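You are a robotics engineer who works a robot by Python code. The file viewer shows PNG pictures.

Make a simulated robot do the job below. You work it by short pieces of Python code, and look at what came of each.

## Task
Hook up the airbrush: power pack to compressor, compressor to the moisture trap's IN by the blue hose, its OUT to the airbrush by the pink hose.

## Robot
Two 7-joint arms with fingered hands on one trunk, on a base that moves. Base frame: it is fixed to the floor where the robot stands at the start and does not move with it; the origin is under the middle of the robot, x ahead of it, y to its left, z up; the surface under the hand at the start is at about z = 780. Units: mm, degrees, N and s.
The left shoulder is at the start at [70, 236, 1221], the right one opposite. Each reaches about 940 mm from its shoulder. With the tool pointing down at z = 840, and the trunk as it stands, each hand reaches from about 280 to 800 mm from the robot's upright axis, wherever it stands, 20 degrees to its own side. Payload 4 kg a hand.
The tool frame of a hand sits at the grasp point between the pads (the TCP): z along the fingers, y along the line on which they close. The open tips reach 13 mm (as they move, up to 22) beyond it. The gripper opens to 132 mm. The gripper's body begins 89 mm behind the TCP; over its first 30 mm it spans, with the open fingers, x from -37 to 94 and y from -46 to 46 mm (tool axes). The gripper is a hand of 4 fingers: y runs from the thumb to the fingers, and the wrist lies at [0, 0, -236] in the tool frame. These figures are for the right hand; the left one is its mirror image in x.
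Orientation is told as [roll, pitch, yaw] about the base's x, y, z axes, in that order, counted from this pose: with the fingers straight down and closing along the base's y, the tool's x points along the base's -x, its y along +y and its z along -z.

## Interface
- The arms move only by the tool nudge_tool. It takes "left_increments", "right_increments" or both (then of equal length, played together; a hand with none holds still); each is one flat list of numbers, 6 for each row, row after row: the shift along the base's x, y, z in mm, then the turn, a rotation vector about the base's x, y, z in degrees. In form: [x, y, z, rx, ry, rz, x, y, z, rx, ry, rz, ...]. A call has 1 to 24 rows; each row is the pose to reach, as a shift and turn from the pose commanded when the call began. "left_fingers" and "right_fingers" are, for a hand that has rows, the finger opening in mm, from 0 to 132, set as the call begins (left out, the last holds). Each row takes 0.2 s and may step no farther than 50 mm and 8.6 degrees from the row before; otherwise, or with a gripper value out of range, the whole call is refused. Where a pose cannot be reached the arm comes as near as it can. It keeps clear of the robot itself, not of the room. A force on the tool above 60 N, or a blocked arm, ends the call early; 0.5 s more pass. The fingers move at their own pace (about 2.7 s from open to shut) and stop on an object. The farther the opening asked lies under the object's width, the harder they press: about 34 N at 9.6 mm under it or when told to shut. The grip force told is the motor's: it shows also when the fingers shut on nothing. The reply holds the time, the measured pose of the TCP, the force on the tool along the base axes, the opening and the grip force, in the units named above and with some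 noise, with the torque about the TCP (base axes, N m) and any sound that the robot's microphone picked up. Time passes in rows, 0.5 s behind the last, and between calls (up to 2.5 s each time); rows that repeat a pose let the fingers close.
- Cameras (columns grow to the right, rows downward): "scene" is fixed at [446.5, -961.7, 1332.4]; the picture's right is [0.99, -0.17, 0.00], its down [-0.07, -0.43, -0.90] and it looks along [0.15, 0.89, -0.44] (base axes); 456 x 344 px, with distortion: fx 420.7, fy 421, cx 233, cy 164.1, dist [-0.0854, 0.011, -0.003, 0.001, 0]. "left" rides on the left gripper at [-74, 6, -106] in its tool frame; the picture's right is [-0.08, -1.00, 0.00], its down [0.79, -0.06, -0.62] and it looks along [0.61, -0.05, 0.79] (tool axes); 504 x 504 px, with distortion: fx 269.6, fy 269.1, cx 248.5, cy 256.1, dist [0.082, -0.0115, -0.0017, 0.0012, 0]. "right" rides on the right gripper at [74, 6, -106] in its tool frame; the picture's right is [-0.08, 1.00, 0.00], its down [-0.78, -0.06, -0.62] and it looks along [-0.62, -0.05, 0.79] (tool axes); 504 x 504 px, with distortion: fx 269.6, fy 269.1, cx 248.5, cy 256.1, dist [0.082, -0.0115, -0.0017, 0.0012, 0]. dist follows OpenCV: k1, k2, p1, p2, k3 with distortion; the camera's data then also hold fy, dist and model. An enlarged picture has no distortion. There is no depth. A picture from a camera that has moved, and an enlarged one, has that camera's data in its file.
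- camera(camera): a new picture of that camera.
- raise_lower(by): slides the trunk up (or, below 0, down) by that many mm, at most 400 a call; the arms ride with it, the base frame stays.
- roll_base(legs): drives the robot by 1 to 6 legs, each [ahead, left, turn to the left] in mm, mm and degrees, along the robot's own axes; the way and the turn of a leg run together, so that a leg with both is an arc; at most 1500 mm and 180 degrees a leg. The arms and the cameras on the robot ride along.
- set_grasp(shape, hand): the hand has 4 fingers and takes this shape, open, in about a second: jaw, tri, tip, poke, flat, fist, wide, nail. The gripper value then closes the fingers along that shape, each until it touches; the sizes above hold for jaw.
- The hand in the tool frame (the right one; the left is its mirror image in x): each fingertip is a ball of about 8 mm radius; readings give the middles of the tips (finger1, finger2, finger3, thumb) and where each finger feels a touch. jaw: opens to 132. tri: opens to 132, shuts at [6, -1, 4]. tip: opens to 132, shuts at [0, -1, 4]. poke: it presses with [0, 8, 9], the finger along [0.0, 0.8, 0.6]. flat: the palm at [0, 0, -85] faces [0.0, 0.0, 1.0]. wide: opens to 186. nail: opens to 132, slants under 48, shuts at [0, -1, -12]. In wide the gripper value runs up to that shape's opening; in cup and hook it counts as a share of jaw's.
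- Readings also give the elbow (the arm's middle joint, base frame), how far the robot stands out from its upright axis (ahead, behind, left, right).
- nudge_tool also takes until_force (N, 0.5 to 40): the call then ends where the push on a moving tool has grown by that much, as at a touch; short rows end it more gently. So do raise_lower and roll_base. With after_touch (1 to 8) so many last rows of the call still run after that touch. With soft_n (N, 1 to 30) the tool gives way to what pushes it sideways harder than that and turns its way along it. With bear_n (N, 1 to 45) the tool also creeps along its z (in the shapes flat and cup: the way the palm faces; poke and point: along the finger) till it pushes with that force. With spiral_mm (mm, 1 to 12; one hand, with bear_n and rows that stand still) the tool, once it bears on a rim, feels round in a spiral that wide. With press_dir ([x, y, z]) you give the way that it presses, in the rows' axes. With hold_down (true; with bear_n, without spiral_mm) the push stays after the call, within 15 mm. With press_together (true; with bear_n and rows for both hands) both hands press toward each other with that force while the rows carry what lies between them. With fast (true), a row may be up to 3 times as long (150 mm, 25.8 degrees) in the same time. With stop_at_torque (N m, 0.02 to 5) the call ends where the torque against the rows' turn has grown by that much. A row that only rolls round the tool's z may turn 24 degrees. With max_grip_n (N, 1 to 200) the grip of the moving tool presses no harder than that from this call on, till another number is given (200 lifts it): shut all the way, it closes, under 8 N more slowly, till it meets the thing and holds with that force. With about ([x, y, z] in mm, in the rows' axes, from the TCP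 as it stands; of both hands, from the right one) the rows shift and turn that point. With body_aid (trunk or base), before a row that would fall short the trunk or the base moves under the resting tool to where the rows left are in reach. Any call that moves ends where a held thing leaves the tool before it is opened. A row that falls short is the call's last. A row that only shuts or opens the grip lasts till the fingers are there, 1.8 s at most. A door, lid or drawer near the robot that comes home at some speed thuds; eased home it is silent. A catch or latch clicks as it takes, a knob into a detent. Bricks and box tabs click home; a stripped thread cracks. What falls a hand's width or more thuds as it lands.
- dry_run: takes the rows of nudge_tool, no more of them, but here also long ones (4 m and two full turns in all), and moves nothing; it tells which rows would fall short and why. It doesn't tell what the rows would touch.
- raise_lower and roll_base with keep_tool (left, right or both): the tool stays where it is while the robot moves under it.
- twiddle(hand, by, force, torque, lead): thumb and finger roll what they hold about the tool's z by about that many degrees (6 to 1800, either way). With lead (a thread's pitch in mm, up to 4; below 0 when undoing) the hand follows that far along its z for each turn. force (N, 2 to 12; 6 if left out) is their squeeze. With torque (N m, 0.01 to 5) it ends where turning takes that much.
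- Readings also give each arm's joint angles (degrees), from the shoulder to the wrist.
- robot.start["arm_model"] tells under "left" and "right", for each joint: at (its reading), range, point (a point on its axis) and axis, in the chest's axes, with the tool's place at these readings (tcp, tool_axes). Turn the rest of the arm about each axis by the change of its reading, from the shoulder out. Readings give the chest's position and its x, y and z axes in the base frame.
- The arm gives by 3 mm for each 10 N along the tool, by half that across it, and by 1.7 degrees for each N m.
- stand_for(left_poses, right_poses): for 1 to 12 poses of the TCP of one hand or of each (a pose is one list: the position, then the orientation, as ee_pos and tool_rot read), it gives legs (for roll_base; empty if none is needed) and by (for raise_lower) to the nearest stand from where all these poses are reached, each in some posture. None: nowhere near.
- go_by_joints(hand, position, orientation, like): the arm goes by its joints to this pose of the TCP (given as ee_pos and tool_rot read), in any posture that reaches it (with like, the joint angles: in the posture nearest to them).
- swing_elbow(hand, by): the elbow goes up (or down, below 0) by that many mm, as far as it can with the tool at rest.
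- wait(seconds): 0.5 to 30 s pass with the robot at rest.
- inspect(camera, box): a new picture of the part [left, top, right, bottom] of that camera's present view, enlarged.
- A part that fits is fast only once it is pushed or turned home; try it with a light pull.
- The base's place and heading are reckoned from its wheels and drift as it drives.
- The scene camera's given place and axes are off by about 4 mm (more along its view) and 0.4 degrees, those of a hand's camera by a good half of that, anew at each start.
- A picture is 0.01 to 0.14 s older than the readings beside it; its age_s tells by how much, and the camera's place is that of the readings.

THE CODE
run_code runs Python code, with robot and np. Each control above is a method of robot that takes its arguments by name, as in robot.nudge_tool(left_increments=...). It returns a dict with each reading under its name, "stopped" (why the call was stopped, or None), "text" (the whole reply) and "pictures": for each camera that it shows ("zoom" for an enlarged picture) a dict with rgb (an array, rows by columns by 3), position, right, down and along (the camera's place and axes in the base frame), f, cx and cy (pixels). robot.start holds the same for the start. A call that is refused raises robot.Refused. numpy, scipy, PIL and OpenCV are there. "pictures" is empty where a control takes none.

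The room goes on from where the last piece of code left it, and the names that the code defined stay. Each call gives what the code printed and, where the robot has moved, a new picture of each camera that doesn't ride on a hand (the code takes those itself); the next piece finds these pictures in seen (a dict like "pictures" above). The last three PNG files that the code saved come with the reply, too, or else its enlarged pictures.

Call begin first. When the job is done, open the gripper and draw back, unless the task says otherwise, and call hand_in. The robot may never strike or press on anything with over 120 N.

Request:
begin()

```text
The code runs in /workdir/runs/start0.
time: 0.0
left_ee_pos: [423.9, 235.6, 1143.3]
left_tool_rot: [0.1, 0.1, 0.0]
left_ft_force: [0.2, -0.3, -0.5]
left_ft_torque: [-0.03, 0.0, 0.0]
left_gripper_width: 131.9
left_grip_force: 0.0
left_shape: jaw
left_fingertips: [[-22.4, 74.7, 4.9], [0.1, 74.2, 5.5], [22.6, 75.1, 4.1], [-0.3, -76.2, 4.0]]
left_joint angles: [148.5, 43.5, -119.4, 119.4, -83.7, 41.5, -112.7]
left_elbow: [224.7, 454.1, 1445.1]
right_ee_pos: [461.4, -152.1, 1134.2]
right_tool_rot: [0.0, 0.1, 0.0]
right_ft_force: [0.3, 0.6, 0.4]
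right_ft_torque: [-0.01, 0.0, 0.0]
right_gripper_width: 132.2
right_grip_force: 0.0
right_shape: jaw
right_fingertips: [[22.9, 73.8, 4.5], [-0.3, 74.1, 5.1], [-23.2, 74.2, 5.0], [0.0, -74.4, 3.7]]
right_joint angles: [136.5, 32.1, -109.1, 110.6, -83.7, 38.6, 74.0]
right_elbow: [293.3, -390.6, 1439.4]
trunk travel left (down, up): [-700.0, 240.0]
robot x, y, heading: [0.2, -1.5, -0.2]
stands out: [525.0, 288.0, 534.0, 468.0]
chest position: [4.4, 0.5, 1221.6]
chest axes: [[1.0, 0.0, -0.003], [0.0, 1.0, -0.0004], [0.003, 0.0004, 1.0]]
at 0 s; pictures: scene
```

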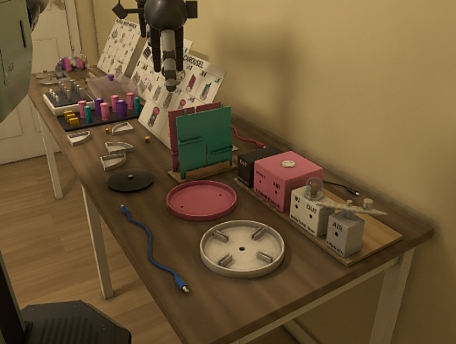

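```python
from PIL import Image
import cv2
def save(p,name):
    Image.fromarray(p['rgb']).save(name)
print(robot.start.keys())
print(robot.start['arm_model'])
l=robot.camera(camera='left'); r=robot.camera(camera='right')
print(l['text']); print({k:v for k,v in l['pictures']['left'].items() if k!='rgb'})
save(l['pictures']['left'],'l.png'); save(r['pictures']['right'],'r.png')
z=robot.inspect(camera='scene',box=[220,120,420,280])
save(z['pictures']['zoom'],'z.png')
print({k:v for k,v in z['pictures']['zoom'].items() if k!='rgb'}, z['pictures']['zoom']['rgb'].shape)
```

```text
dict_keys(['stopped', 'text', 'time', 'left_ee_pos', 'left_tool_rot', 'left_ft_force', 'left_ft_torque', 'left_gripper_width', 'left_grip_force', 'left_shape', 'left_fingertips', 'left_joint angles', 'left_elbow', 'right_ee_pos', 'right_tool_rot', 'right_ft_force', 'right_ft_torque', 'right_gripper_width', 'right_grip_force', 'right_shape', 'right_fingertips', 'right_joint angles', 'right_elbow', 'trunk travel left (down, up)', 'robot x, y, heading', 'stands out', 'chest position', 'chest axes', 'pictures', 'arm_model'])
{'left': {'at': [148.52, 43.54, -119.36, 119.44, -83.72, 41.51, -112.7], 'range': [[-66.0, 170.0], [-23.0, 147.0], [-147.0, 147.0], [2.0, 144.0], [-84.0, 84.0], [-115.0, 115.0], [-172.0, 172.0]], 'point': [[66.3, 161.8, 0.5], [66.3, 235.1, 0.6], [105.6, 306.8, 65.1], [220.1, 454.5, 223.9], [368.1, 214.5, 222.4], [416.4, 234.6, 163.9], [416.7, 234.7, 108.9]], 'axis': [[0.0, -1.0, -0.0004], [-0.8544, -0.0002, 0.5197], [-0.3767, -0.6887, -0.6195], [0.5691, 0.3556, -0.7414], [-0.6873, -0.2891, -0.6663], [-0.3864, 0.9223, -0.0016], [-0.0051, -0.0003, 1.0]], 'slides': [False, False, False, False, False, False, False], 'tcp': [417.6, 234.7, -72.5], 'tool_axes': [[-1.0, -0.0004, -0.0051],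 [-0.0004, 1.0, 0.0003], [0.0051, 0.0003, -1.0]]}, 'right': {'at': [136.54, 32.07, -109.1, 110.57, -83.68, 38.57, 74.01], 'range': [[-66.0, 170.0], [-23.0, 147.0], [-147.0, 147.0], [2.0, 144.0], [-84.0, 84.0], [-115.0, 115.0], [-172.0, 172.0]], 'point': [[66.3, -162.7, 0.4], [66.3, -235.9, 0.4], [126.9, -291.3, 64.7], [286.4, -395.3, 219.0], [405.4, -139.8, 215.0], [452.7, -153.3, 153.9], [453.0, -153.3, 98.9]], 'axis': [[0.0, -1.0, -0.0004], [0.7279, 0.0002, -0.6856], [0.581, -0.5311, 0.6167], [-0.5688, 0.277, 0.7744], [0.7485, -0.2159, 0.627], [0.2762, 0.9611, 0.0012], [0.0047, -0.0001, -1.0]], 'slides': [False, False, False, False, False, False, False], 'tcp': [453.8, -153.3, -82.4], 'tool_axes': [[-1.0, 0.0008, -0.0047], [0.0008, 1.0, -0.0001], [0.0047, -0.0001, -1.0]]}}
taken
{'position': array([ 499.6,  241.4, 1250.2]), 'right': array([ 0.0779, -0.997 ,  0.0015]), 'down': array([-0.7836, -0.0603,  0.6184]), 'along': array([-0.6164, -0.0493, -0.7859]), 'f': 269.6, 'cx': 248.5, 'cy': 256.1, 'fy': 269.1, 'dist': array([ 0.082 , -0.0115, -0.0017,  0.0012,  0.    ]), 'model': 'radial', 'age_s': 0.034}
{'position': array([ 446.5, -961.7, 1332.4]), 'right': array([ 0.9856, -0.1692,  0.    ]), 'down': array([-0.0742, -0.4319, -0.8989]), 'along': array([ 0.1521,  0.8859, -0.4382]), 'f': 892.1, 'cx': 38.8, 'cy': 94.2, 'age_s': 0.044} (347, 456, 3)
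at 0 s; pictures: l.png, r.png, z.png
```

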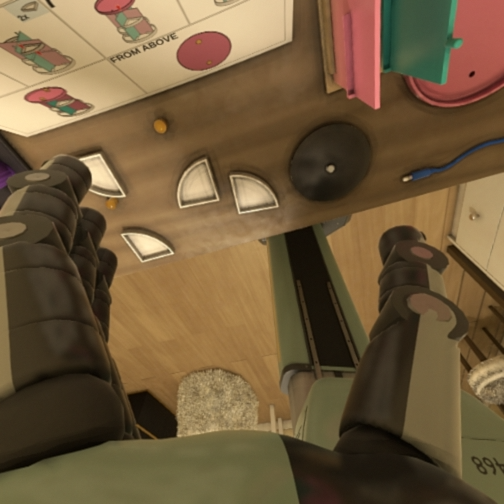

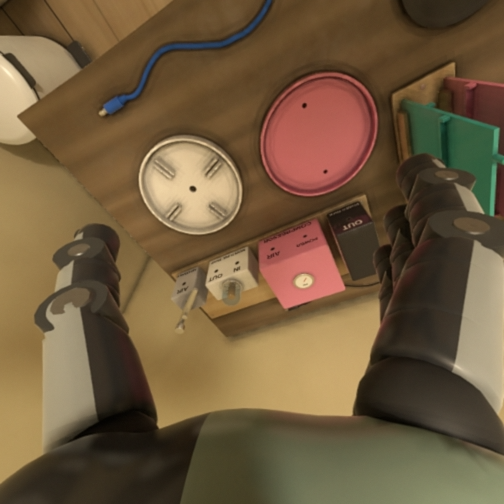

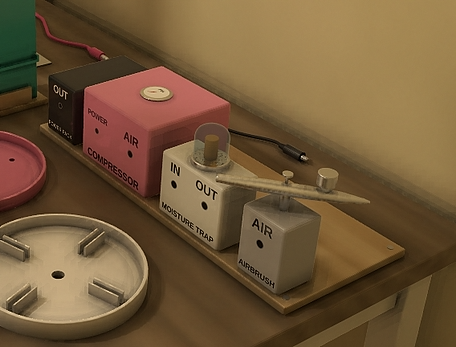

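```python
def zoom(cam,box,name=None):
    z=robot.inspect(camera=cam,box=box)['pictures']['zoom']
    if name: save(z,name)
    return z
z1=zoom('scene',[200,90,320,180],'z1.png')
z2=zoom('scene',[105,195,225,305],'z2.png')
z3=zoom('right',[160,180,400,380],'z3.png')
```

```text
at 0 s; pictures: z1.png, z2.png, z3.png
```

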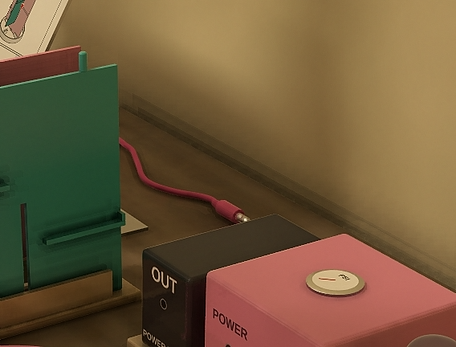

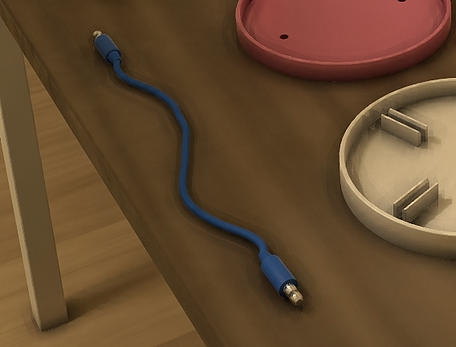

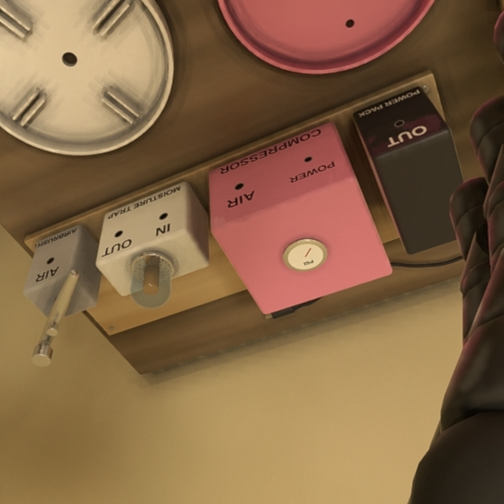

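```python
def ray(p,u,v):
    if 'dist' in p and p.get('dist') is not None:
        K=np.array([[p['f'],0,p['cx']],[0,p.get('fy',p['f']),p['cy']],[0,0,1.]])
        xy=cv2.undistortPointsIter(np.array([[[u,v]]],float),K,np.array(p['dist'],float),None,None,(cv2.TERM_CRITERIA_COUNT|cv2.TERM_CRITERIA_EPS,50,1e-9))[0,0]
    else:
        xy=[(u-p['cx'])/p['f'],(v-p['cy'])/p.get('fy',p['f'])]
    d=xy[0]*np.array(p['right'])+xy[1]*np.array(p['down'])+np.array(p['along'])
    return np.array(p['position'],float),d/np.linalg.norm(d)
def onz(p,u,v,z=780):
    o,d=ray(p,u,v); return o+d*(z-o[2])/d[2]
def tri(obs):
    A=np.zeros((3,3));b=np.zeros(3);R=[]
    for p,u,v in obs:
        o,d=ray(p,u,v);M=np.eye(3)-np.outer(d,d);A+=M;b+=M@o;R.append((o,M))
    X=np.linalg.solve(A,b)
    return X,[round(float(np.linalg.norm(M@(X-o))),2) for o,M in R]
def proj(p,X):
    X=np.atleast_2d(np.array(X,float))-np.array(p['position'])
    c=np.stack([X@np.array(p['right']),X@np.array(p['down']),X@np.array(p['along'])],-1)
    x=c[:,0]/c[:,2];y=c[:,1]/c[:,2]
    if p.get('dist') is not None:
        k1,k2,p1,p2,k3=p['dist'];r2=x*x+y*y;f=1+k1*r2+k2*r2**2+k3*r2**3
        x,y=x*f+2*p1*x*y+p2*(r2+2*x*x),y*f+p1*(r2+2*y*y)+2*p2*x*y
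        x[r2>2.5]=1e3
    x[c[:,2]<=0]=1e3
    return np.stack([x*p['f']+p['cx'],y*p.get('fy',p['f'])+p['cy']],-1)
def ortho(p,x0,x1,y0,y1,z=780,s=1.0,grid=50):
    # picture up = +x, left=+y
    xs=np.arange(x1,x0,-1/s);ys=np.arange(y1,y0,-1/s)
    X,Y=np.meshgrid(xs,ys,indexing='ij')
    uv=proj(p,np.stack([X.ravel(),Y.ravel(),np.full(X.size,z)],-1)).astype(np.float32)
    im=cv2.remap(p['rgb'],uv[:,0].reshape(X.shape),uv[:,1].reshape(X.shape),cv2.INTER_CUBIC)
    im=im.copy()
    if grid:
        for x in np.arange(np.ceil(x0/grid)*grid,x1,grid):
            r=int((x1-x)*s);cv2.line(im,(0,r),(8,r),(255,255,0),1);cv2.putText(im,str(int(x)),(8,r+4),0,0.35,(255,255,0),1)
            for y in np.arange(np.ceil(y0/grid)*grid,y1,grid):
                cv2.circle(im,(int((y1-y)*s),r),1,(0,255,255),-1)
        for y in np.arange(np.ceil(y0/grid)*grid,y1,grid):
            c=int((y1-y)*s);cv2.putText(im,str(int(y)),(c-12,10),0,0.35,(255,255,0),1)
    return im
P0r=r['pictures']['right'];P0l=l['pictures']['left'];P0s=robot.start['pictures']['scene']
Image.fromarray(ortho(P0r,200,1000,-600,400)).save('o1.png')
Image.fromarray(ortho(P0l,200,1000,-400,700)).save('o2.png')
Image.fromarray(ortho(P0s,200,1000,-600,400)).save('o3.png')
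zs=z['pictures']['zoom']
for n,a,b in [('pOUT',(60,105),(399,123)),('POWER',(96,131),(308,159)),('AIR',(130,154),(239,186)),('IN',(174,184),(163,216)),('OUT',(204,205),(118,233)),('AIRb',(260,243),(50,260))]:
    print(n,tri([(zs,*a),(z3,*b)]))
```

```text
pOUT (array([637.75380411,   4.63364582, 836.43639658]), [1.54, 1.54])
POWER (array([667.23178801, -66.83835324, 835.58012994]), [1.05, 1.05])
AIR (array([ 692.16584427, -125.63572943,  835.05016085]), [1.53, 1.53])
IN (array([ 720.94301359, -195.7379622 ,  835.4065571 ]), [1.73, 1.73])
OUT (array([ 738.3702762 , -239.9127482 ,  835.51629536]), [1.92, 1.92])
AIRb (array([ 768.51622871, -311.44701664,  835.28565425]), [2.25, 2.25])
at 0 s; pictures: o1.png, o2.png, o3.png
```

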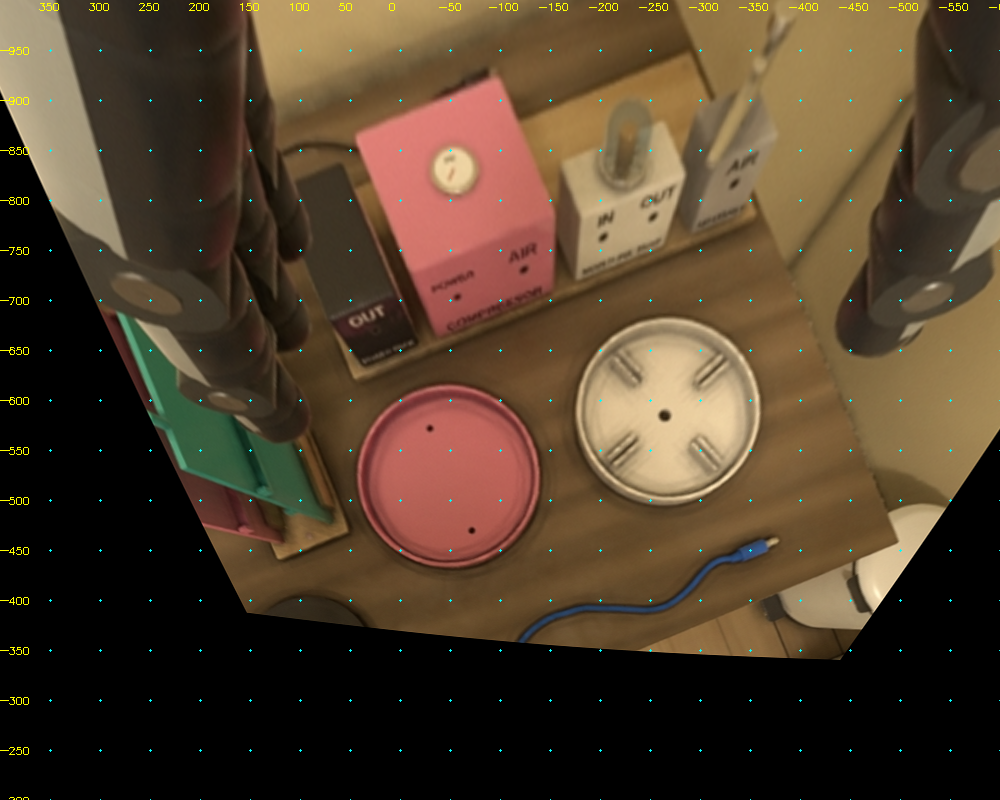

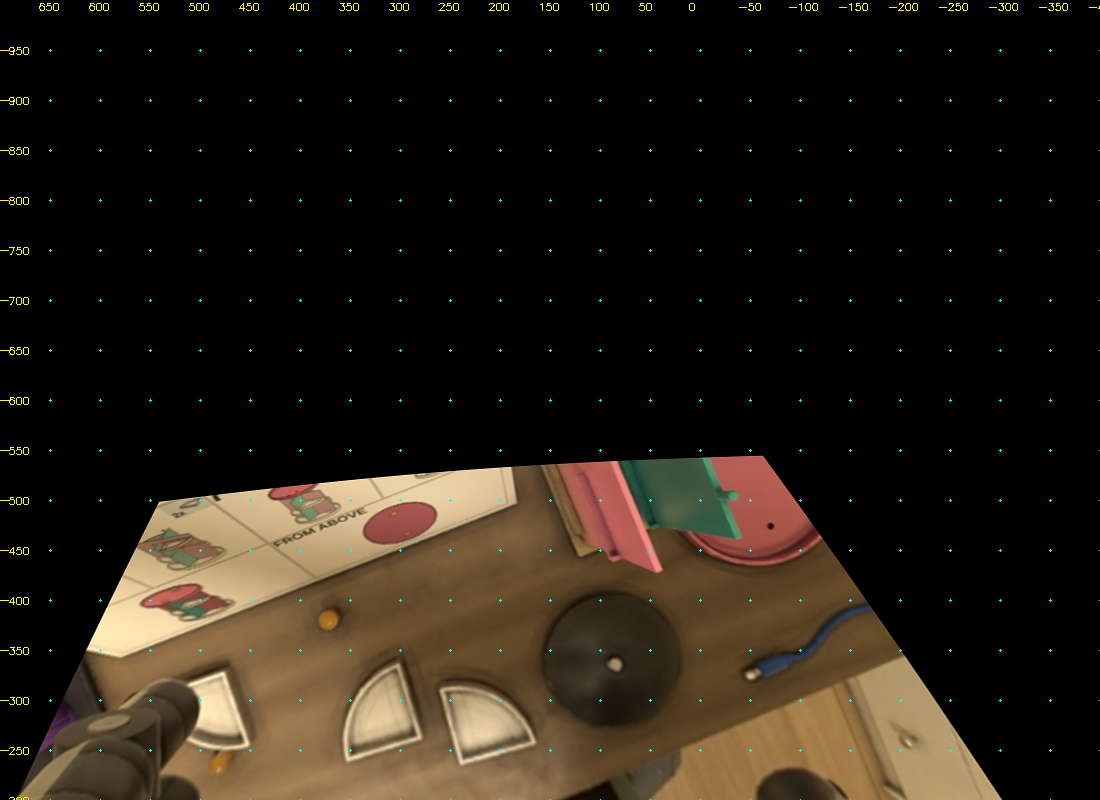

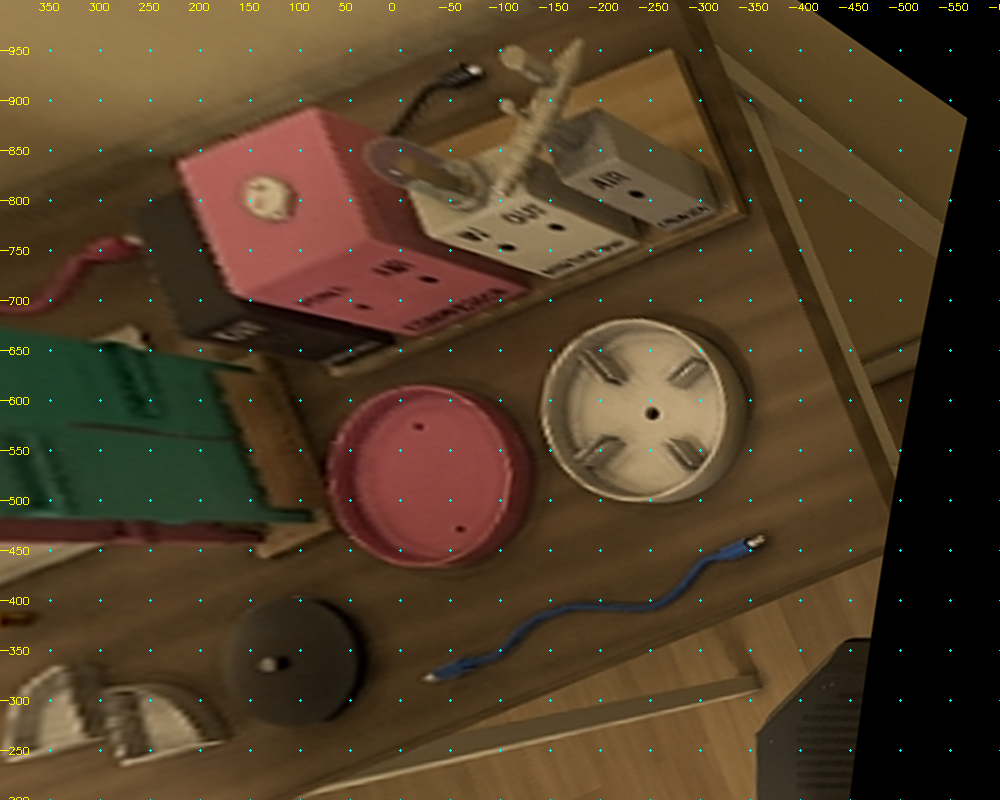

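```python
import time
from scipy.spatial.transform import Rotation as Rot
R0=np.diag([-1.,1,-1])
def rpy2R(rpy): return Rot.from_euler('xyz',rpy,degrees=True).as_matrix()@R0
def R2rpy(R): return Rot.from_matrix(R@R0.T).as_euler('xyz',degrees=True)
TH=np.radians(22.5); N=np.array([np.cos(TH),np.sin(TH),0]); L=np.array([-np.sin(TH),np.cos(TH),0]); Z=np.array([0,0,1.])
def T(X): X=np.array(X,float); return np.round(np.array([X@N,X@L,X[2]]),1)
def W(a,b,z): return a*N+b*L+z*Z
print('leg foot',T(onz(P0s,108,297,0)),'far leg',T(onz(P0s,58,197,0)))
print('base corner',T(onz(P0s,130,330,250)),T(onz(P0s,130,330,150)),onz(P0s,130,330,250))
for u,v in [(433,231),(192,343),(90,190),(355,180),(300,140)]:
    print(u,v,T(onz(P0s,u,v,785)))
za=zoom('scene',[0,180,220,344],'z1.png')
zb=zoom('left',[230,190,400,420],'z2.png')
zc=zoom('scene',[300,160,390,220],'z3.png')
```

```text
leg foot [315.1 409.4   0. ] far leg [ 313.  1438.5    0. ]
base corner [278.8 -53.4 250. ] [300.4  39.6 150. ] [277.9629501   57.38478373 250.        ]
433 231 [ 842. -647.  785.]
192 343 [ 238.7 -628.1  785. ]
90 190 [237.1 -40.3 785. ]
355 180 [ 875.5 -375.6  785. ]
300 140 [933.2 -73.7 785. ]
at 0 s; pictures: z1.png, z2.png, z3.png
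```

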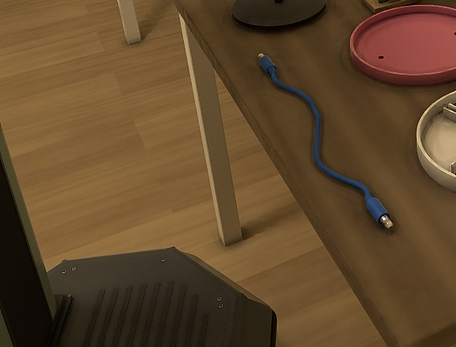

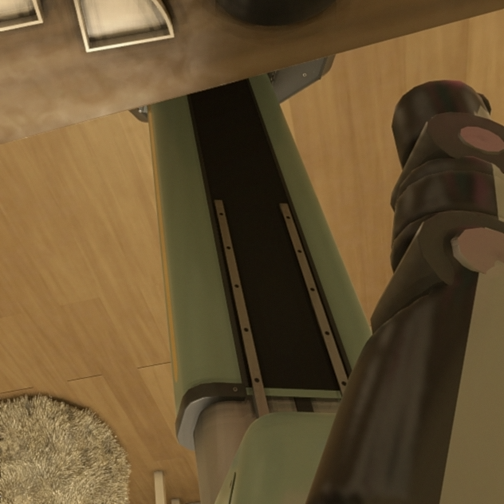

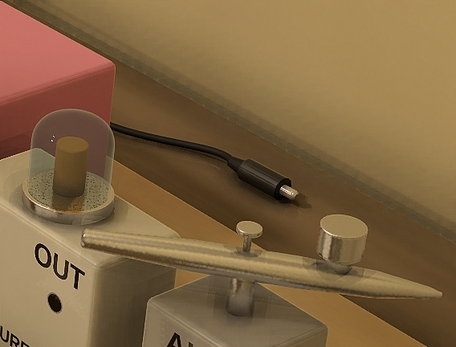

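```python
S={'last':robot.start}
def upd(res):
    S['last']=res
    return res
def pose(h):
    r=S['last']; return np.array(r[h+'_ee_pos'],float), rpy2R(r[h+'_tool_rot'])
def brief(res,hs=('left','right')):
    if res.get('stopped'): print('STOPPED:',res['stopped'])
    for h in hs:
        print(h,'T',T(res[h+'_ee_pos']),'rot',res[h+'_tool_rot'],'F',T(res[h+'_ft_force']),'M',res[h+'_ft_torque'],'w',res[h+'_gripper_width'],'g',res[h+'_grip_force'])
    for ln in res['text'].split('\n'):
        k=ln.split(':')[0]
        if not any(k.startswith(x) for x in ['time','left_ee','right_ee','left_tool','right_tool','left_ft','right_ft','left_grip','right_grip','left_shape','right_shape','left_fingertips','right_fingertips','left_joint','right_joint','left_elbow','right_elbow','trunk travel','robot x','stands out','chest']): print('  >',ln)
def rows_to(h,pos,R=None,step=30,rstep=6,n=None,frm=None):
    p0,Rc=pose(h) if frm is None else frm
    d=np.zeros(3) if pos is None else np.array(pos,float)-p0
    rv=np.zeros(3) if R is None else Rot.from_matrix(R@Rc.T).as_rotvec(degrees=True)
    if n is None: n=int(max(1,np.ceil(np.linalg.norm(d)/step),np.ceil(np.linalg.norm(rv)/rstep)))
    return [np.r_[d*(i+1)/n,rv*(i+1)/n] for i in range(n)]
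def flat(rows): return [float(x) for r in rows for x in r]
def move(h,pos,R=None,step=30,rstep=6,fingers=None,hold=0,quiet=False,**kw):
    rows=rows_to(h,pos,R,step,rstep)
    while len(rows)+hold>24:
        k=min(24,len(rows)-1)
        a={h+'_increments':flat(rows[:k])}
        if fingers is not None: a[h+'_fingers']=fingers
        res=upd(robot.nudge_tool(**a,**kw))
        if res['stopped']: brief(res,(h,)); return res
        rows=rows_to(h,pos,R,step,rstep)
    rows=rows+[rows[-1]]*hold
    a={h+'_increments':flat(rows)}
    if fingers is not None: a[h+'_fingers']=fingers
    res=upd(robot.nudge_tool(**a,**kw))
    if not quiet or res['stopped']: brief(res,(h,))
    return res
def dry(h,pos,R=None,step=60,rstep=10):
    rows=rows_to(h,pos,R,step,rstep)
    res=robot.dry_run(**{h+'_increments':flat(rows)}); print(res['text']); return res
def cam(h,name=None):
    p=robot.camera(camera=h)['pictures'][h]
    if name: save(p,name)
    return p
def orthoT(p,a0,a1,b0,b1,z=785,s=1.0,grid=50):
    As=np.arange(a1,a0,-1/s);Bs=np.arange(b1,b0,-1/s)
    A,B=np.meshgrid(As,Bs,indexing='ij')
    X=A.ravel()[:,None]*N+B.ravel()[:,None]*L+z*Z
    uv=proj(p,X).astype(np.float32)
    im=cv2.remap(p['rgb'],uv[:,0].reshape(A.shape),uv[:,1].reshape(A.shape),cv2.INTER_CUBIC).copy()
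    if grid:
        for x in np.arange(np.ceil(a0/grid)*grid,a1,grid):
            r=int(round((a1-x)*s));cv2.putText(im,str(int(x)),(2,r+4),0,0.35,(255,255,0),1)
            for y in np.arange(np.ceil(b0/grid)*grid,b1,grid):
                cv2.circle(im,(int(round((b1-y)*s)),r),1,(0,255,255),-1)
        for y in np.arange(np.ceil(b0/grid)*grid,b1,grid):
            c=int(round((b1-y)*s));cv2.putText(im,str(int(y)),(c-12,10),0,0.35,(255,255,0),1)
    return im
def sv(im,name): Image.fromarray(im).save(name)
print(T(pose('right')[0]),T(pose('left')[0]))
dry('right',W(660,-300,1120),rpy2R([0,0,22.5]))
```

```text
[ 368.1 -317.1 1134.2] [ 481.8   55.4 1143.3]
right hand would fall short: row 4, 5 (row 4: joint 3 at its end (1 is at the shoulder); short by 10.0 mm and 1.0 degrees; another posture of the arm reaches the last pose; with body_aid the robot looks for a place from which the rows are in reach)
right fingertips at the last pose, as now bent (base frame): [[673.0, 34.0, 1116.0], [694.0, 43.0, 1117.0], [716.0, 52.0, 1117.0], [751.0, -95.0, 1118.0]]
at 0 s; pictures: scene
```

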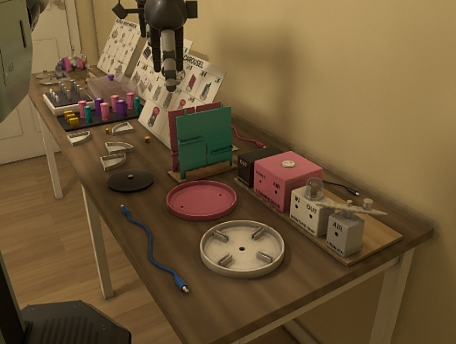

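```python
def onplane(p,u,v,nrm,c):
    o,d=ray(p,u,v); return o+d*(c-o@nrm)/(d@nrm)
print('card top',T(onplane(P0s,226,68,L,-10)),'green top',T(onplane(P0s,231,106,L,-140)))
print('column foot',onplane(P0s,25,340,np.array([0,1,0]),-60),onplane(P0s,0,215,np.array([0,1,0]),-60))
print('trunk',onplane(P0s,28,90,np.array([0,1,0]),-120),onplane(P0s,0,120,np.array([0,1,0]),-120))
print('leg right', T(onplane(P0s,385,300,L,-590)))
print('back edge',[T(onz(zc,u,v,780)) for u,v in [(115,100),(300,190),(450,262)]])
print('black plug',[T(onz(zc,u,v,788)) for u,v in [(243,168),(283,189),(297,195)]])
print('pink plug',[T(onz(z1,u,v,788)) for u,v in [(216,206),(237,216),(248,221)]])
print('blue plug',[T(onz(z2,u,v,788)) for u,v in [(268,260),(288,287),(299,302),(97,33),(103,41),(115,57)]])
```

```text
card top [ 682.1  -10.  1046.7] green top [ 618.  -140.   977.6]
column foot [-1.25772416e-01 -6.00000000e+01  3.77412406e+02] [ 38.31177358 -60.         797.00520599]
trunk [ 184.22864875 -120.         1109.86172028] [ 117.58058114 -120.         1052.2906213 ]
leg right [ 805.  -590.   549.4]
back edge [array([ 825.6, -301.1,  780. ]), array([ 836.7, -429.4,  780. ]), array([ 845.2, -519.1,  780. ])]
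black plug [array([ 817.4, -406.1,  788. ]), array([ 818.5, -433.1,  788. ]), array([ 819.9, -441.3,  788. ])]
pink plug [array([788.8, -27.1, 788. ]), array([791.5, -54.4, 788. ]), array([793.1, -68. , 788. ])]
blue plug [array([ 284.4, -479.9,  788. ]), array([ 284.3, -507.8,  788. ]), array([ 284.2, -522.6,  788. ]), array([ 283.1, -165.9,  788. ]), array([ 283.1, -180.1,  788. ]), array([ 283.2, -207.7,  788. ])]
at 0 s; pictures: none, as the robot has not moved
```

```python
t=W(20,-240,0)
res=upd(robot.roll_base(legs=[[float(t[0]),float(t[1]),0],[0,0,22.5]]))
print(res['text'])
```

```text
time: 3.1
left_ee_pos: [410.9, 165.8, 1145.3]
left_tool_rot: [0.0, 0.1, 22.8]
left_ft_force: [0.5, -0.3, 0.6]
left_ft_torque: [0.0, 0.0, -0.01]
left_gripper_width: 131.9
left_grip_force: 0.0
left_shape: jaw
left_fingertips: [[-22.4, 74.7, 4.9], [0.1, 74.2, 5.5], [22.6, 75.1, 4.1], [-0.3, -76.2, 4.0]]
left_joint angles: [148.5, 43.6, -119.4, 119.4, -83.7, 41.5, -112.8]
left_elbow: [144.3, 292.0, 1439.1]
right_ee_pos: [594.3, -177.5, 1133.9]
right_tool_rot: [-0.1, 0.1, 22.6]
right_ft_force: [-0.2, -1.0, 0.0]
right_ft_torque: [0.03, -0.01, 0.03]
right_gripper_width: 132.2
right_grip_force: 0.0
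right_shape: jaw
right_fingertips: [[22.9, 73.8, 4.5], [-0.3, 74.1, 5.1], [-23.2, 74.2, 5.0], [0.0, -74.4, 3.7]]
right_joint angles: [136.5, 32.0, -109.1, 110.5, -83.7, 38.6, 74.0]
right_elbow: [531.7, -467.7, 1439.5]
trunk travel left (down, up): [-700.0, 240.0]
robot x, y, heading: [109.8, -216.8, 23.2]
stands out: [525.0, 288.0, 534.0, 468.0]
chest position: [115.0, -212.8, 1221.3]
chest axes: [[0.9222, 0.3868, -0.0031], [-0.3868, 0.9222, 0.0002], [0.0029, 0.001, 1.0]]
at 3 s; pictures: scene
```

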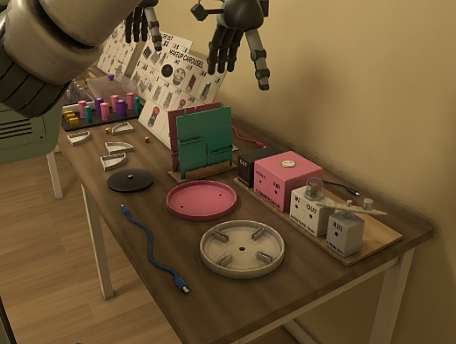

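```python
from scipy.optimize import least_squares
AM=robot.start['arm_model']
def chest(res=None):
    res=res or S['last']; return np.array(res['chest position'],float), np.array(res['chest axes'],float).T
def fk(h,q,ch=None,full=False):
    m=AM[h]; Rr=np.eye(3); t=np.zeros(3); pts=[]
    for i in range(7):
        ax=np.array(m['axis'][i]);ax=ax/np.linalg.norm(ax);pt=np.array(m['point'][i])
        pts.append(Rr@pt+t)
        Ri=Rot.from_rotvec(ax*np.radians(q[i]-m['at'][i])).as_matrix()
        t=t+Rr@(pt-Ri@pt); Rr=Rr@Ri
    p=Rr@np.array(m['tcp'])+t; R=Rr@np.array(m['tool_axes']).T
    c,C=ch or chest()
    if full: return C@p+c,C@R,[C@x+c for x in pts]
    return C@p+c,C@R
for h in ('left','right'):
    p,R=fk(h,S['last'][h+'_joint angles']); print(p,R2rpy(R))
def ik(h,pos,R,q0=None,ch=None,margin=3):
    rg=np.array(AM[h]['range'],float); q0=np.array(S['last'][h+'_joint angles'] if q0 is None else q0,float)
    q0=np.clip(q0,rg[:,0]+margin+.01,rg[:,1]-margin-.01)
    def f(q):
        p,Rq=fk(h,q,ch); return np.r_[p-pos,3*Rot.from_matrix(Rq@R.T).as_rotvec(degrees=True),0.01*(q-q0)]
    s=least_squares(f,q0,bounds=(rg[:,0]+margin,rg[:,1]-margin),max_nfev=60)
    return s.x,np.linalg.norm(s.fun[:6])
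dry('right',W(640,-380,1080),rpy2R([0,0,22.5]))
```

```text
[ 409.21867644  165.37117704 1147.39710361] [-0.03975467 -0.09742348 22.75023608]
[ 592.51038668 -178.47399075 1137.34254804] [-1.22485424e-02 -3.90569244e-02  2.27002573e+01]
every row is in reach
right fingertips at the last pose, as now bent (base frame): [[686.0, -47.0, 1077.0], [707.0, -38.0, 1077.0], [729.0, -30.0, 1077.0], [765.0, -176.0, 1078.0]]
at 3 s; pictures: scene
```

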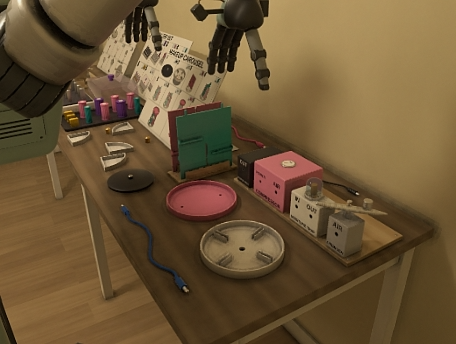

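```python
pa=cam('right')
res=move('right',W(660,-340,1080),rpy2R([0,0,22.5]))
pb=cam('right','a.png')
sv(orthoT(pb,500,950,-700,200),'o.png')
```

```text
right T [ 658.5 -337.5 1082.1] rot [-0.1, 0.0, 22.6] F [-0.5 -0.4 -0.3] M [-0.02, -0.03, -0.01] w 132.2 g 0.0
  > right joints allow a turn about the tool's z of: [120.0, -240.0]
at 6 s; pictures: scene, a.png, o.png
```

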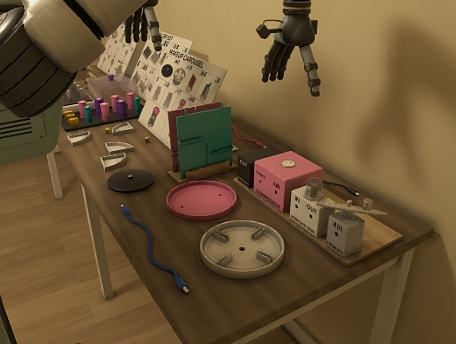

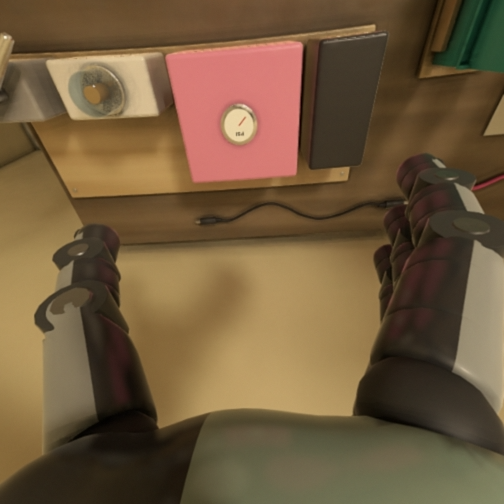

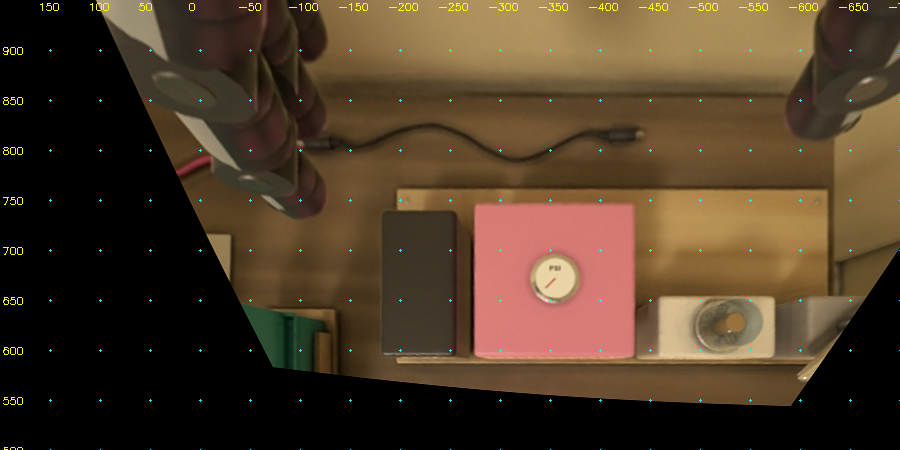

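```python
print(T(pose('left')[0]))
d=dry('right',W(690,-130,1120),rpy2R([0,0,22.5]))
if 'every row' in d['text']:
    res=move('right',W(690,-130,1120),rpy2R([0,0,22.5]))
    pc=cam('right','a.png')
    sv(orthoT(pc,500,950,-500,400),'o.png')
```

```text
[ 443.9   -2.7 1144.8]
right hand would fall short: row 3, 4 (row 3: joint 3 at its end (1 is at the shoulder); short by 47.0 mm and 0.0 degrees; no clear posture reaches the last pose from here; it does with the base 71.0 mm ahead and 71.0 to the left; it does with the tool turned by [14.0, -6.0, 0.0] degrees about the base axes; with body_aid the robot looks for a place from which the rows are in reach)
right fingertips at the last pose, as now bent (base frame): [[639.0, 201.0, 1115.0], [660.0, 210.0, 1115.0], [682.0, 219.0, 1115.0], [717.0, 72.0, 1116.0]]
at 6 s; pictures: scene
```

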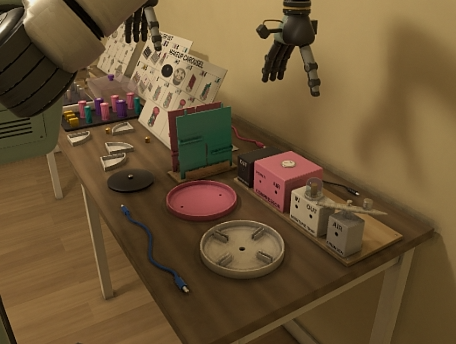

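```python
RZ=Rot.from_euler('z',TH).as_matrix()
def RT(r,p,y): return RZ@rpy2R([r,p,y])
d=dry('left',W(720,-30,1160),RT(0,-25,0))
if 'every row' in d['text']:
    res=move('left',W(720,-30,1160),RT(0,-25,0))
    pc=cam('left','a.png')
    sv(orthoT(pc,500,950,-500,400),'o.png')
```

```text
every row is in reach
left fingertips at the last pose, as now bent (base frame): [[669.0, 324.0, 1166.0], [650.0, 316.0, 1156.0], [630.0, 308.0, 1147.0], [707.0, 177.0, 1157.0]]
left T [ 720.  -31. 1160.] rot [-0.3, -25.1, 22.7] F [ 0.3  0.4 -0.1] M [0.0, 0.01, 0.01] w 131.9 g 0.0
  > left joints allow a turn about the tool's z of: [50.0, -300.0]
at 9 s; pictures: scene, a.png, o.png
```

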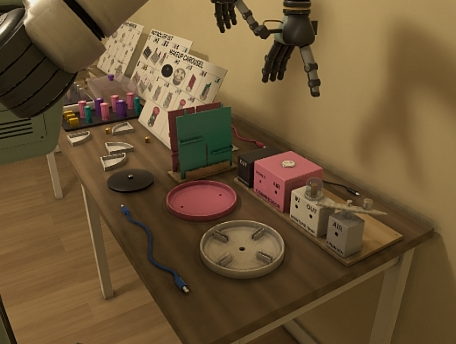

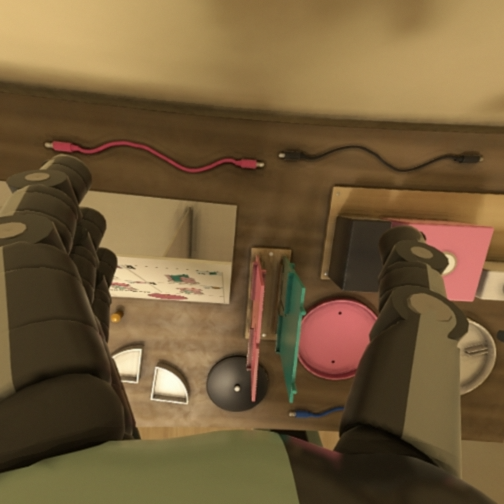

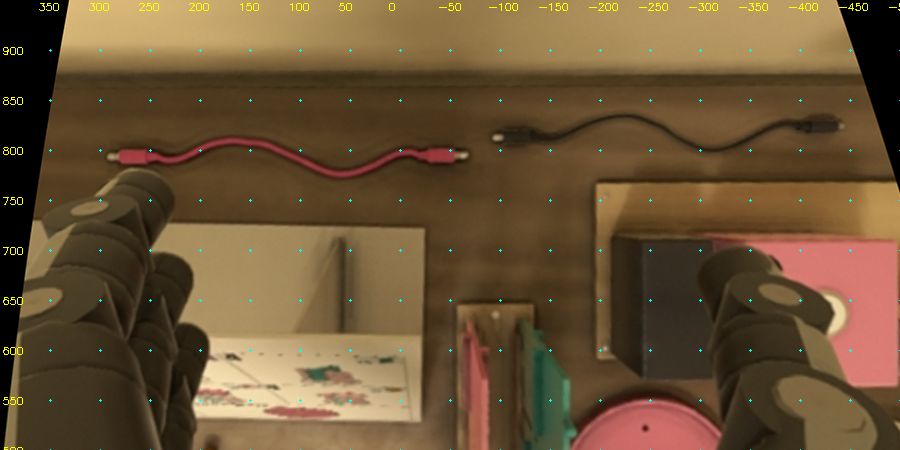

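```python
za=zoom('left',[220,115,320,215],'z1.png')
zb=zoom('right',[170,180,254,264],'z2.png')
zc=zoom('left',[30,100,130,200],'z3.png')
zaL=za;zbR=zb
```

```text
at 9 s; pictures: z1.png, z2.png, z3.png
```

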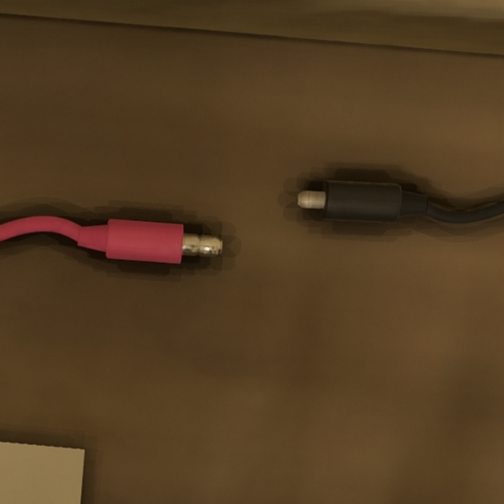

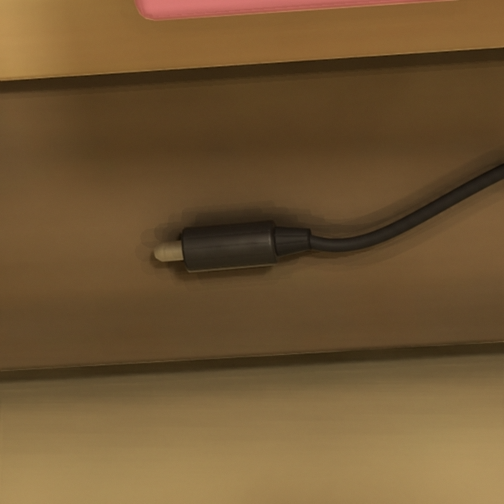

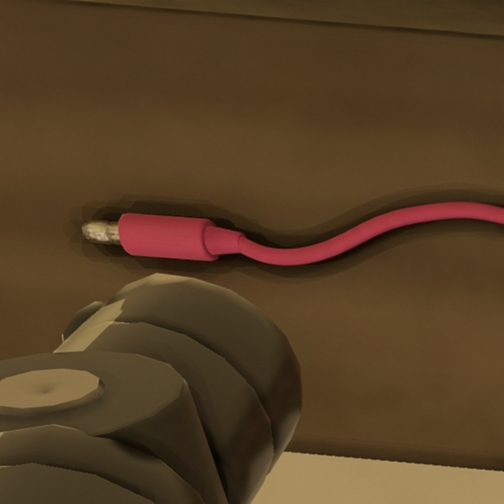

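```python
print('pink R',[T(onz(zaL,u,v,787)) for u,v in [(223,246),(183,244),(108,239),(79,236),(145,222),(143,261)]])
print('black L',[T(onz(zaL,u,v,787)) for u,v in [(297,200),(326,200),(400,202),(429,204),(362,183),(362,219)]])
print('black R',[T(onz(zbR,u,v,787)) for u,v in [(153,253),(185,250),(275,243),(310,239),(228,225),(230,269)]])
print('pink L',[T(onz(zc,u,v,787)) for u,v in [(82,232),(122,233),(211,239),(243,243)]])
print('back edge',[T(onz(zaL,u,v,780)) for u,v in [(20,17),(480,54)]],[T(onz(zbR,u,v,780)) for u,v in [(20,369),(480,345)]])
print(tri([(zbR,153,253),(pc,483,158)]))
print(T(tri([(zbR,153,253),(pc,483,158)])[0]))
zd=zoom('left',[180,50,340,210],'z1.png')
ze=zoom('scene',[370,170,456,270],'z2.png')
```

```text
pink R [array([794.7, -68.7, 787. ]), array([794.3, -54.7, 787. ]), array([794. , -28.5, 787. ]), array([794.2, -18.4, 787. ]), array([800.6, -41. , 787. ]), array([787.6, -41.2, 787. ])]
black L [array([811.8, -93.2, 787. ]), array([ 812.5, -103.3,  787. ]), array([ 813.9, -129.2,  787. ]), array([ 814. , -139.4,  787. ]), array([ 819.1, -115.2,  787. ]), array([ 807.3, -116.5,  787. ])]
black R [array([ 816.2, -443.2,  787. ]), array([ 815.8, -433.9,  787. ]), array([ 815.4, -408. ,  787. ]), array([ 814.8, -398. ,  787. ]), array([ 808.7, -420.4,  787. ]), array([ 823. , -422.2,  787. ])]
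pink L [array([792.5, 291.6, 787. ]), array([793.2, 278.8, 787. ]), array([793.5, 250.4, 787. ]), array([793. , 240.1, 787. ])]
back edge [array([864.2,   6. , 780. ]), array([ 865.1, -152.9,  780. ])] [array([ 857.8, -493.4,  780. ]), array([ 858.9, -352.8,  780. ])]
(array([933.69032653, -98.06859661, 776.70277886]), [3.01, 3.01])
[ 825.1 -447.9  776.7]
at 9 s; pictures: z1.png, z2.png
```

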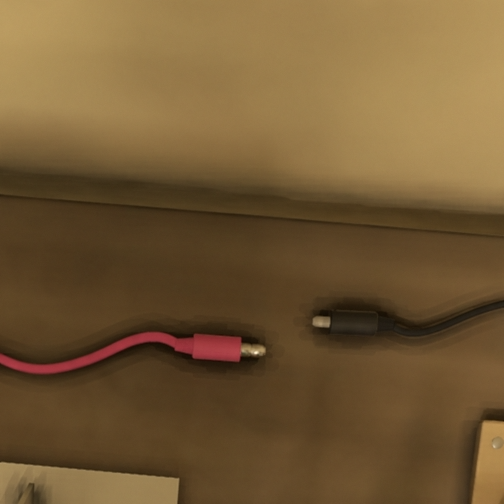

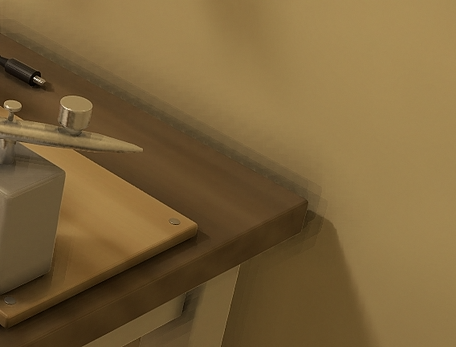

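```python
print('wall line',[T(onz(P0r,u,v,0)) for u,v in [(120,308),(140,268)]],[T(onz(pb,u,v,0)) for u,v in [(0,165),(38,150)]])
def grip(h,w,n=1,**kw):
    res=upd(robot.nudge_tool(**{h+'_increments':[0.]*(6*n),h+'_fingers':w},**kw)); return res
ims=[]
for sh in ['tri','tip','nail']:
    res=upd(robot.set_grasp(shape=sh,hand='right'))
    print(sh,'open',res['right_fingertips'],res['right_gripper_width'])
    for w in (30,13):
        res=grip('right',w); print(sh,w,res['right_fingertips'],res['right_gripper_width'])
    a=zoom('scene',[245,10,345,110])['rgb']; b=cam('right')['rgb']
    ims.append(np.hstack([cv2.resize(a,(504,504)),b]))
for i,im in enumerate(ims): sv(im,f's{i}.png')
print(res['text'])
```

```text
wall line [array([ 1172.2, -1701. ,     0. ]), array([  954. , -1346.1,     0. ])] [array([  947. , -1419.4,     0. ]), array([  893.5, -1231.4,     0. ])]
tri open [[22.9, 73.8, 4.5], [-0.3, 74.1, 5.1], [-22.6, 100.4, -9.5], [0.4, -76.2, 3.7]] 132.3
tri 30 [[23.1, 22.9, 4.9], [-0.2, 22.8, 5.2], [-23.0, 99.1, -8.8], [0.3, -24.1, 3.3]] 30.2
tri 13 [[22.6, 13.8, 5.4], [0.1, 15.1, 5.2], [-22.6, 102.2, -11.0], [0.0, -16.6, 2.7]] 11.7
tip open [[22.6, 92.5, -4.4], [-0.3, 72.3, 6.3], [-23.2, 101.2, -10.7], [0.2, -73.2, 3.8]] 131.2
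tip 30 [[22.7, 101.4, -11.8], [-0.8, 21.9, 4.6], [-22.3, 98.6, -7.7], [0.7, -25.0, 4.4]] 29.9
tip 13 [[22.7, 103.1, -12.8], [-0.3, 13.0, 4.6], [-23.0, 99.9, -9.7], [-0.3, -14.2, 2.9]] 13.0
nail open [[22.1, 102.9, -11.6], [0.3, 73.1, 5.6], [-23.4, 102.1, -12.0], [0.3, -71.4, 4.9]] 132.0
nail 30 [[23.2, 99.1, -8.5], [0.0, 21.7, -10.2], [-22.9, 102.9, -10.6], [0.4, -24.8, -11.5]] 29.9
nail 13 [[23.4, 99.8, -10.3], [-0.4, 12.2, -11.6], [-23.1, 99.3, -8.9], [-0.5, -15.4, -12.6]] 11.7
time: 25.1
left_ee_pos: [677.5, 246.5, 1159.6]
left_tool_rot: [-0.1, -25.0, 22.5]
left_ft_force: [-0.1, 0.1, 0.2]
left_mean force: [-0.01, -0.18, -0.11]
left_ft_torque: [-0.01, 0.02, 0.0]
left_gripper_width: 131.9
left_grip_force: 0.1
left_shape: jaw
left_fingertips: [[-22.4, 74.7, 4.9], [0.1, 74.2, 5.5], [22.6, 75.1, 4.1], [-0.3, -76.2, 4.0]]
left_joint angles: [134.4, 24.7, -126.2, 81.0, -64.8, 21.5, -124.6]
left_elbow: [263.0, 238.3, 1436.8]
right_ee_pos: [736.3, -60.8, 1081.2]
right_tool_rot: [-0.1, 0.0, 22.6]
right_ft_force: [0.0, -1.0, 0.6]
right_mean force: [0.2, 0.15, 0.02]
right_ft_torque: [-0.03, 0.01, 0.01]
right_gripper_width: 11.7
right_grip_force: 0.0
right_shape: nail
right_fingertips: [[23.4, 99.8, -10.3], [-0.4, 12.2, -11.6], [-23.1, 99.3, -8.9], [-0.5, -15.4, -12.6]]
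right_joint angles: [127.1, 4.3, -132.7, 67.0, -69.3, 48.7, 57.5]
right_elbow: [534.2, -294.6, 1414.0]
right joints allow a turn about the tool's z of: [120.0, -240.0]
trunk travel left (down, up): [-700.0, 240.0]
robot x, y, heading: [109.7, -216.8, 23.1]
stands out: [739.0, 288.0, 443.0, 320.0]
chest position: [114.6, -211.9, 1221.2]
chest axes: [[0.9223, 0.3864, -0.0043], [-0.3864, 0.9223, -0.0006], [0.0037, 0.0022, 1.0]]
at 25 s; pictures: scene, s0.png, s1.png, s2.png
```

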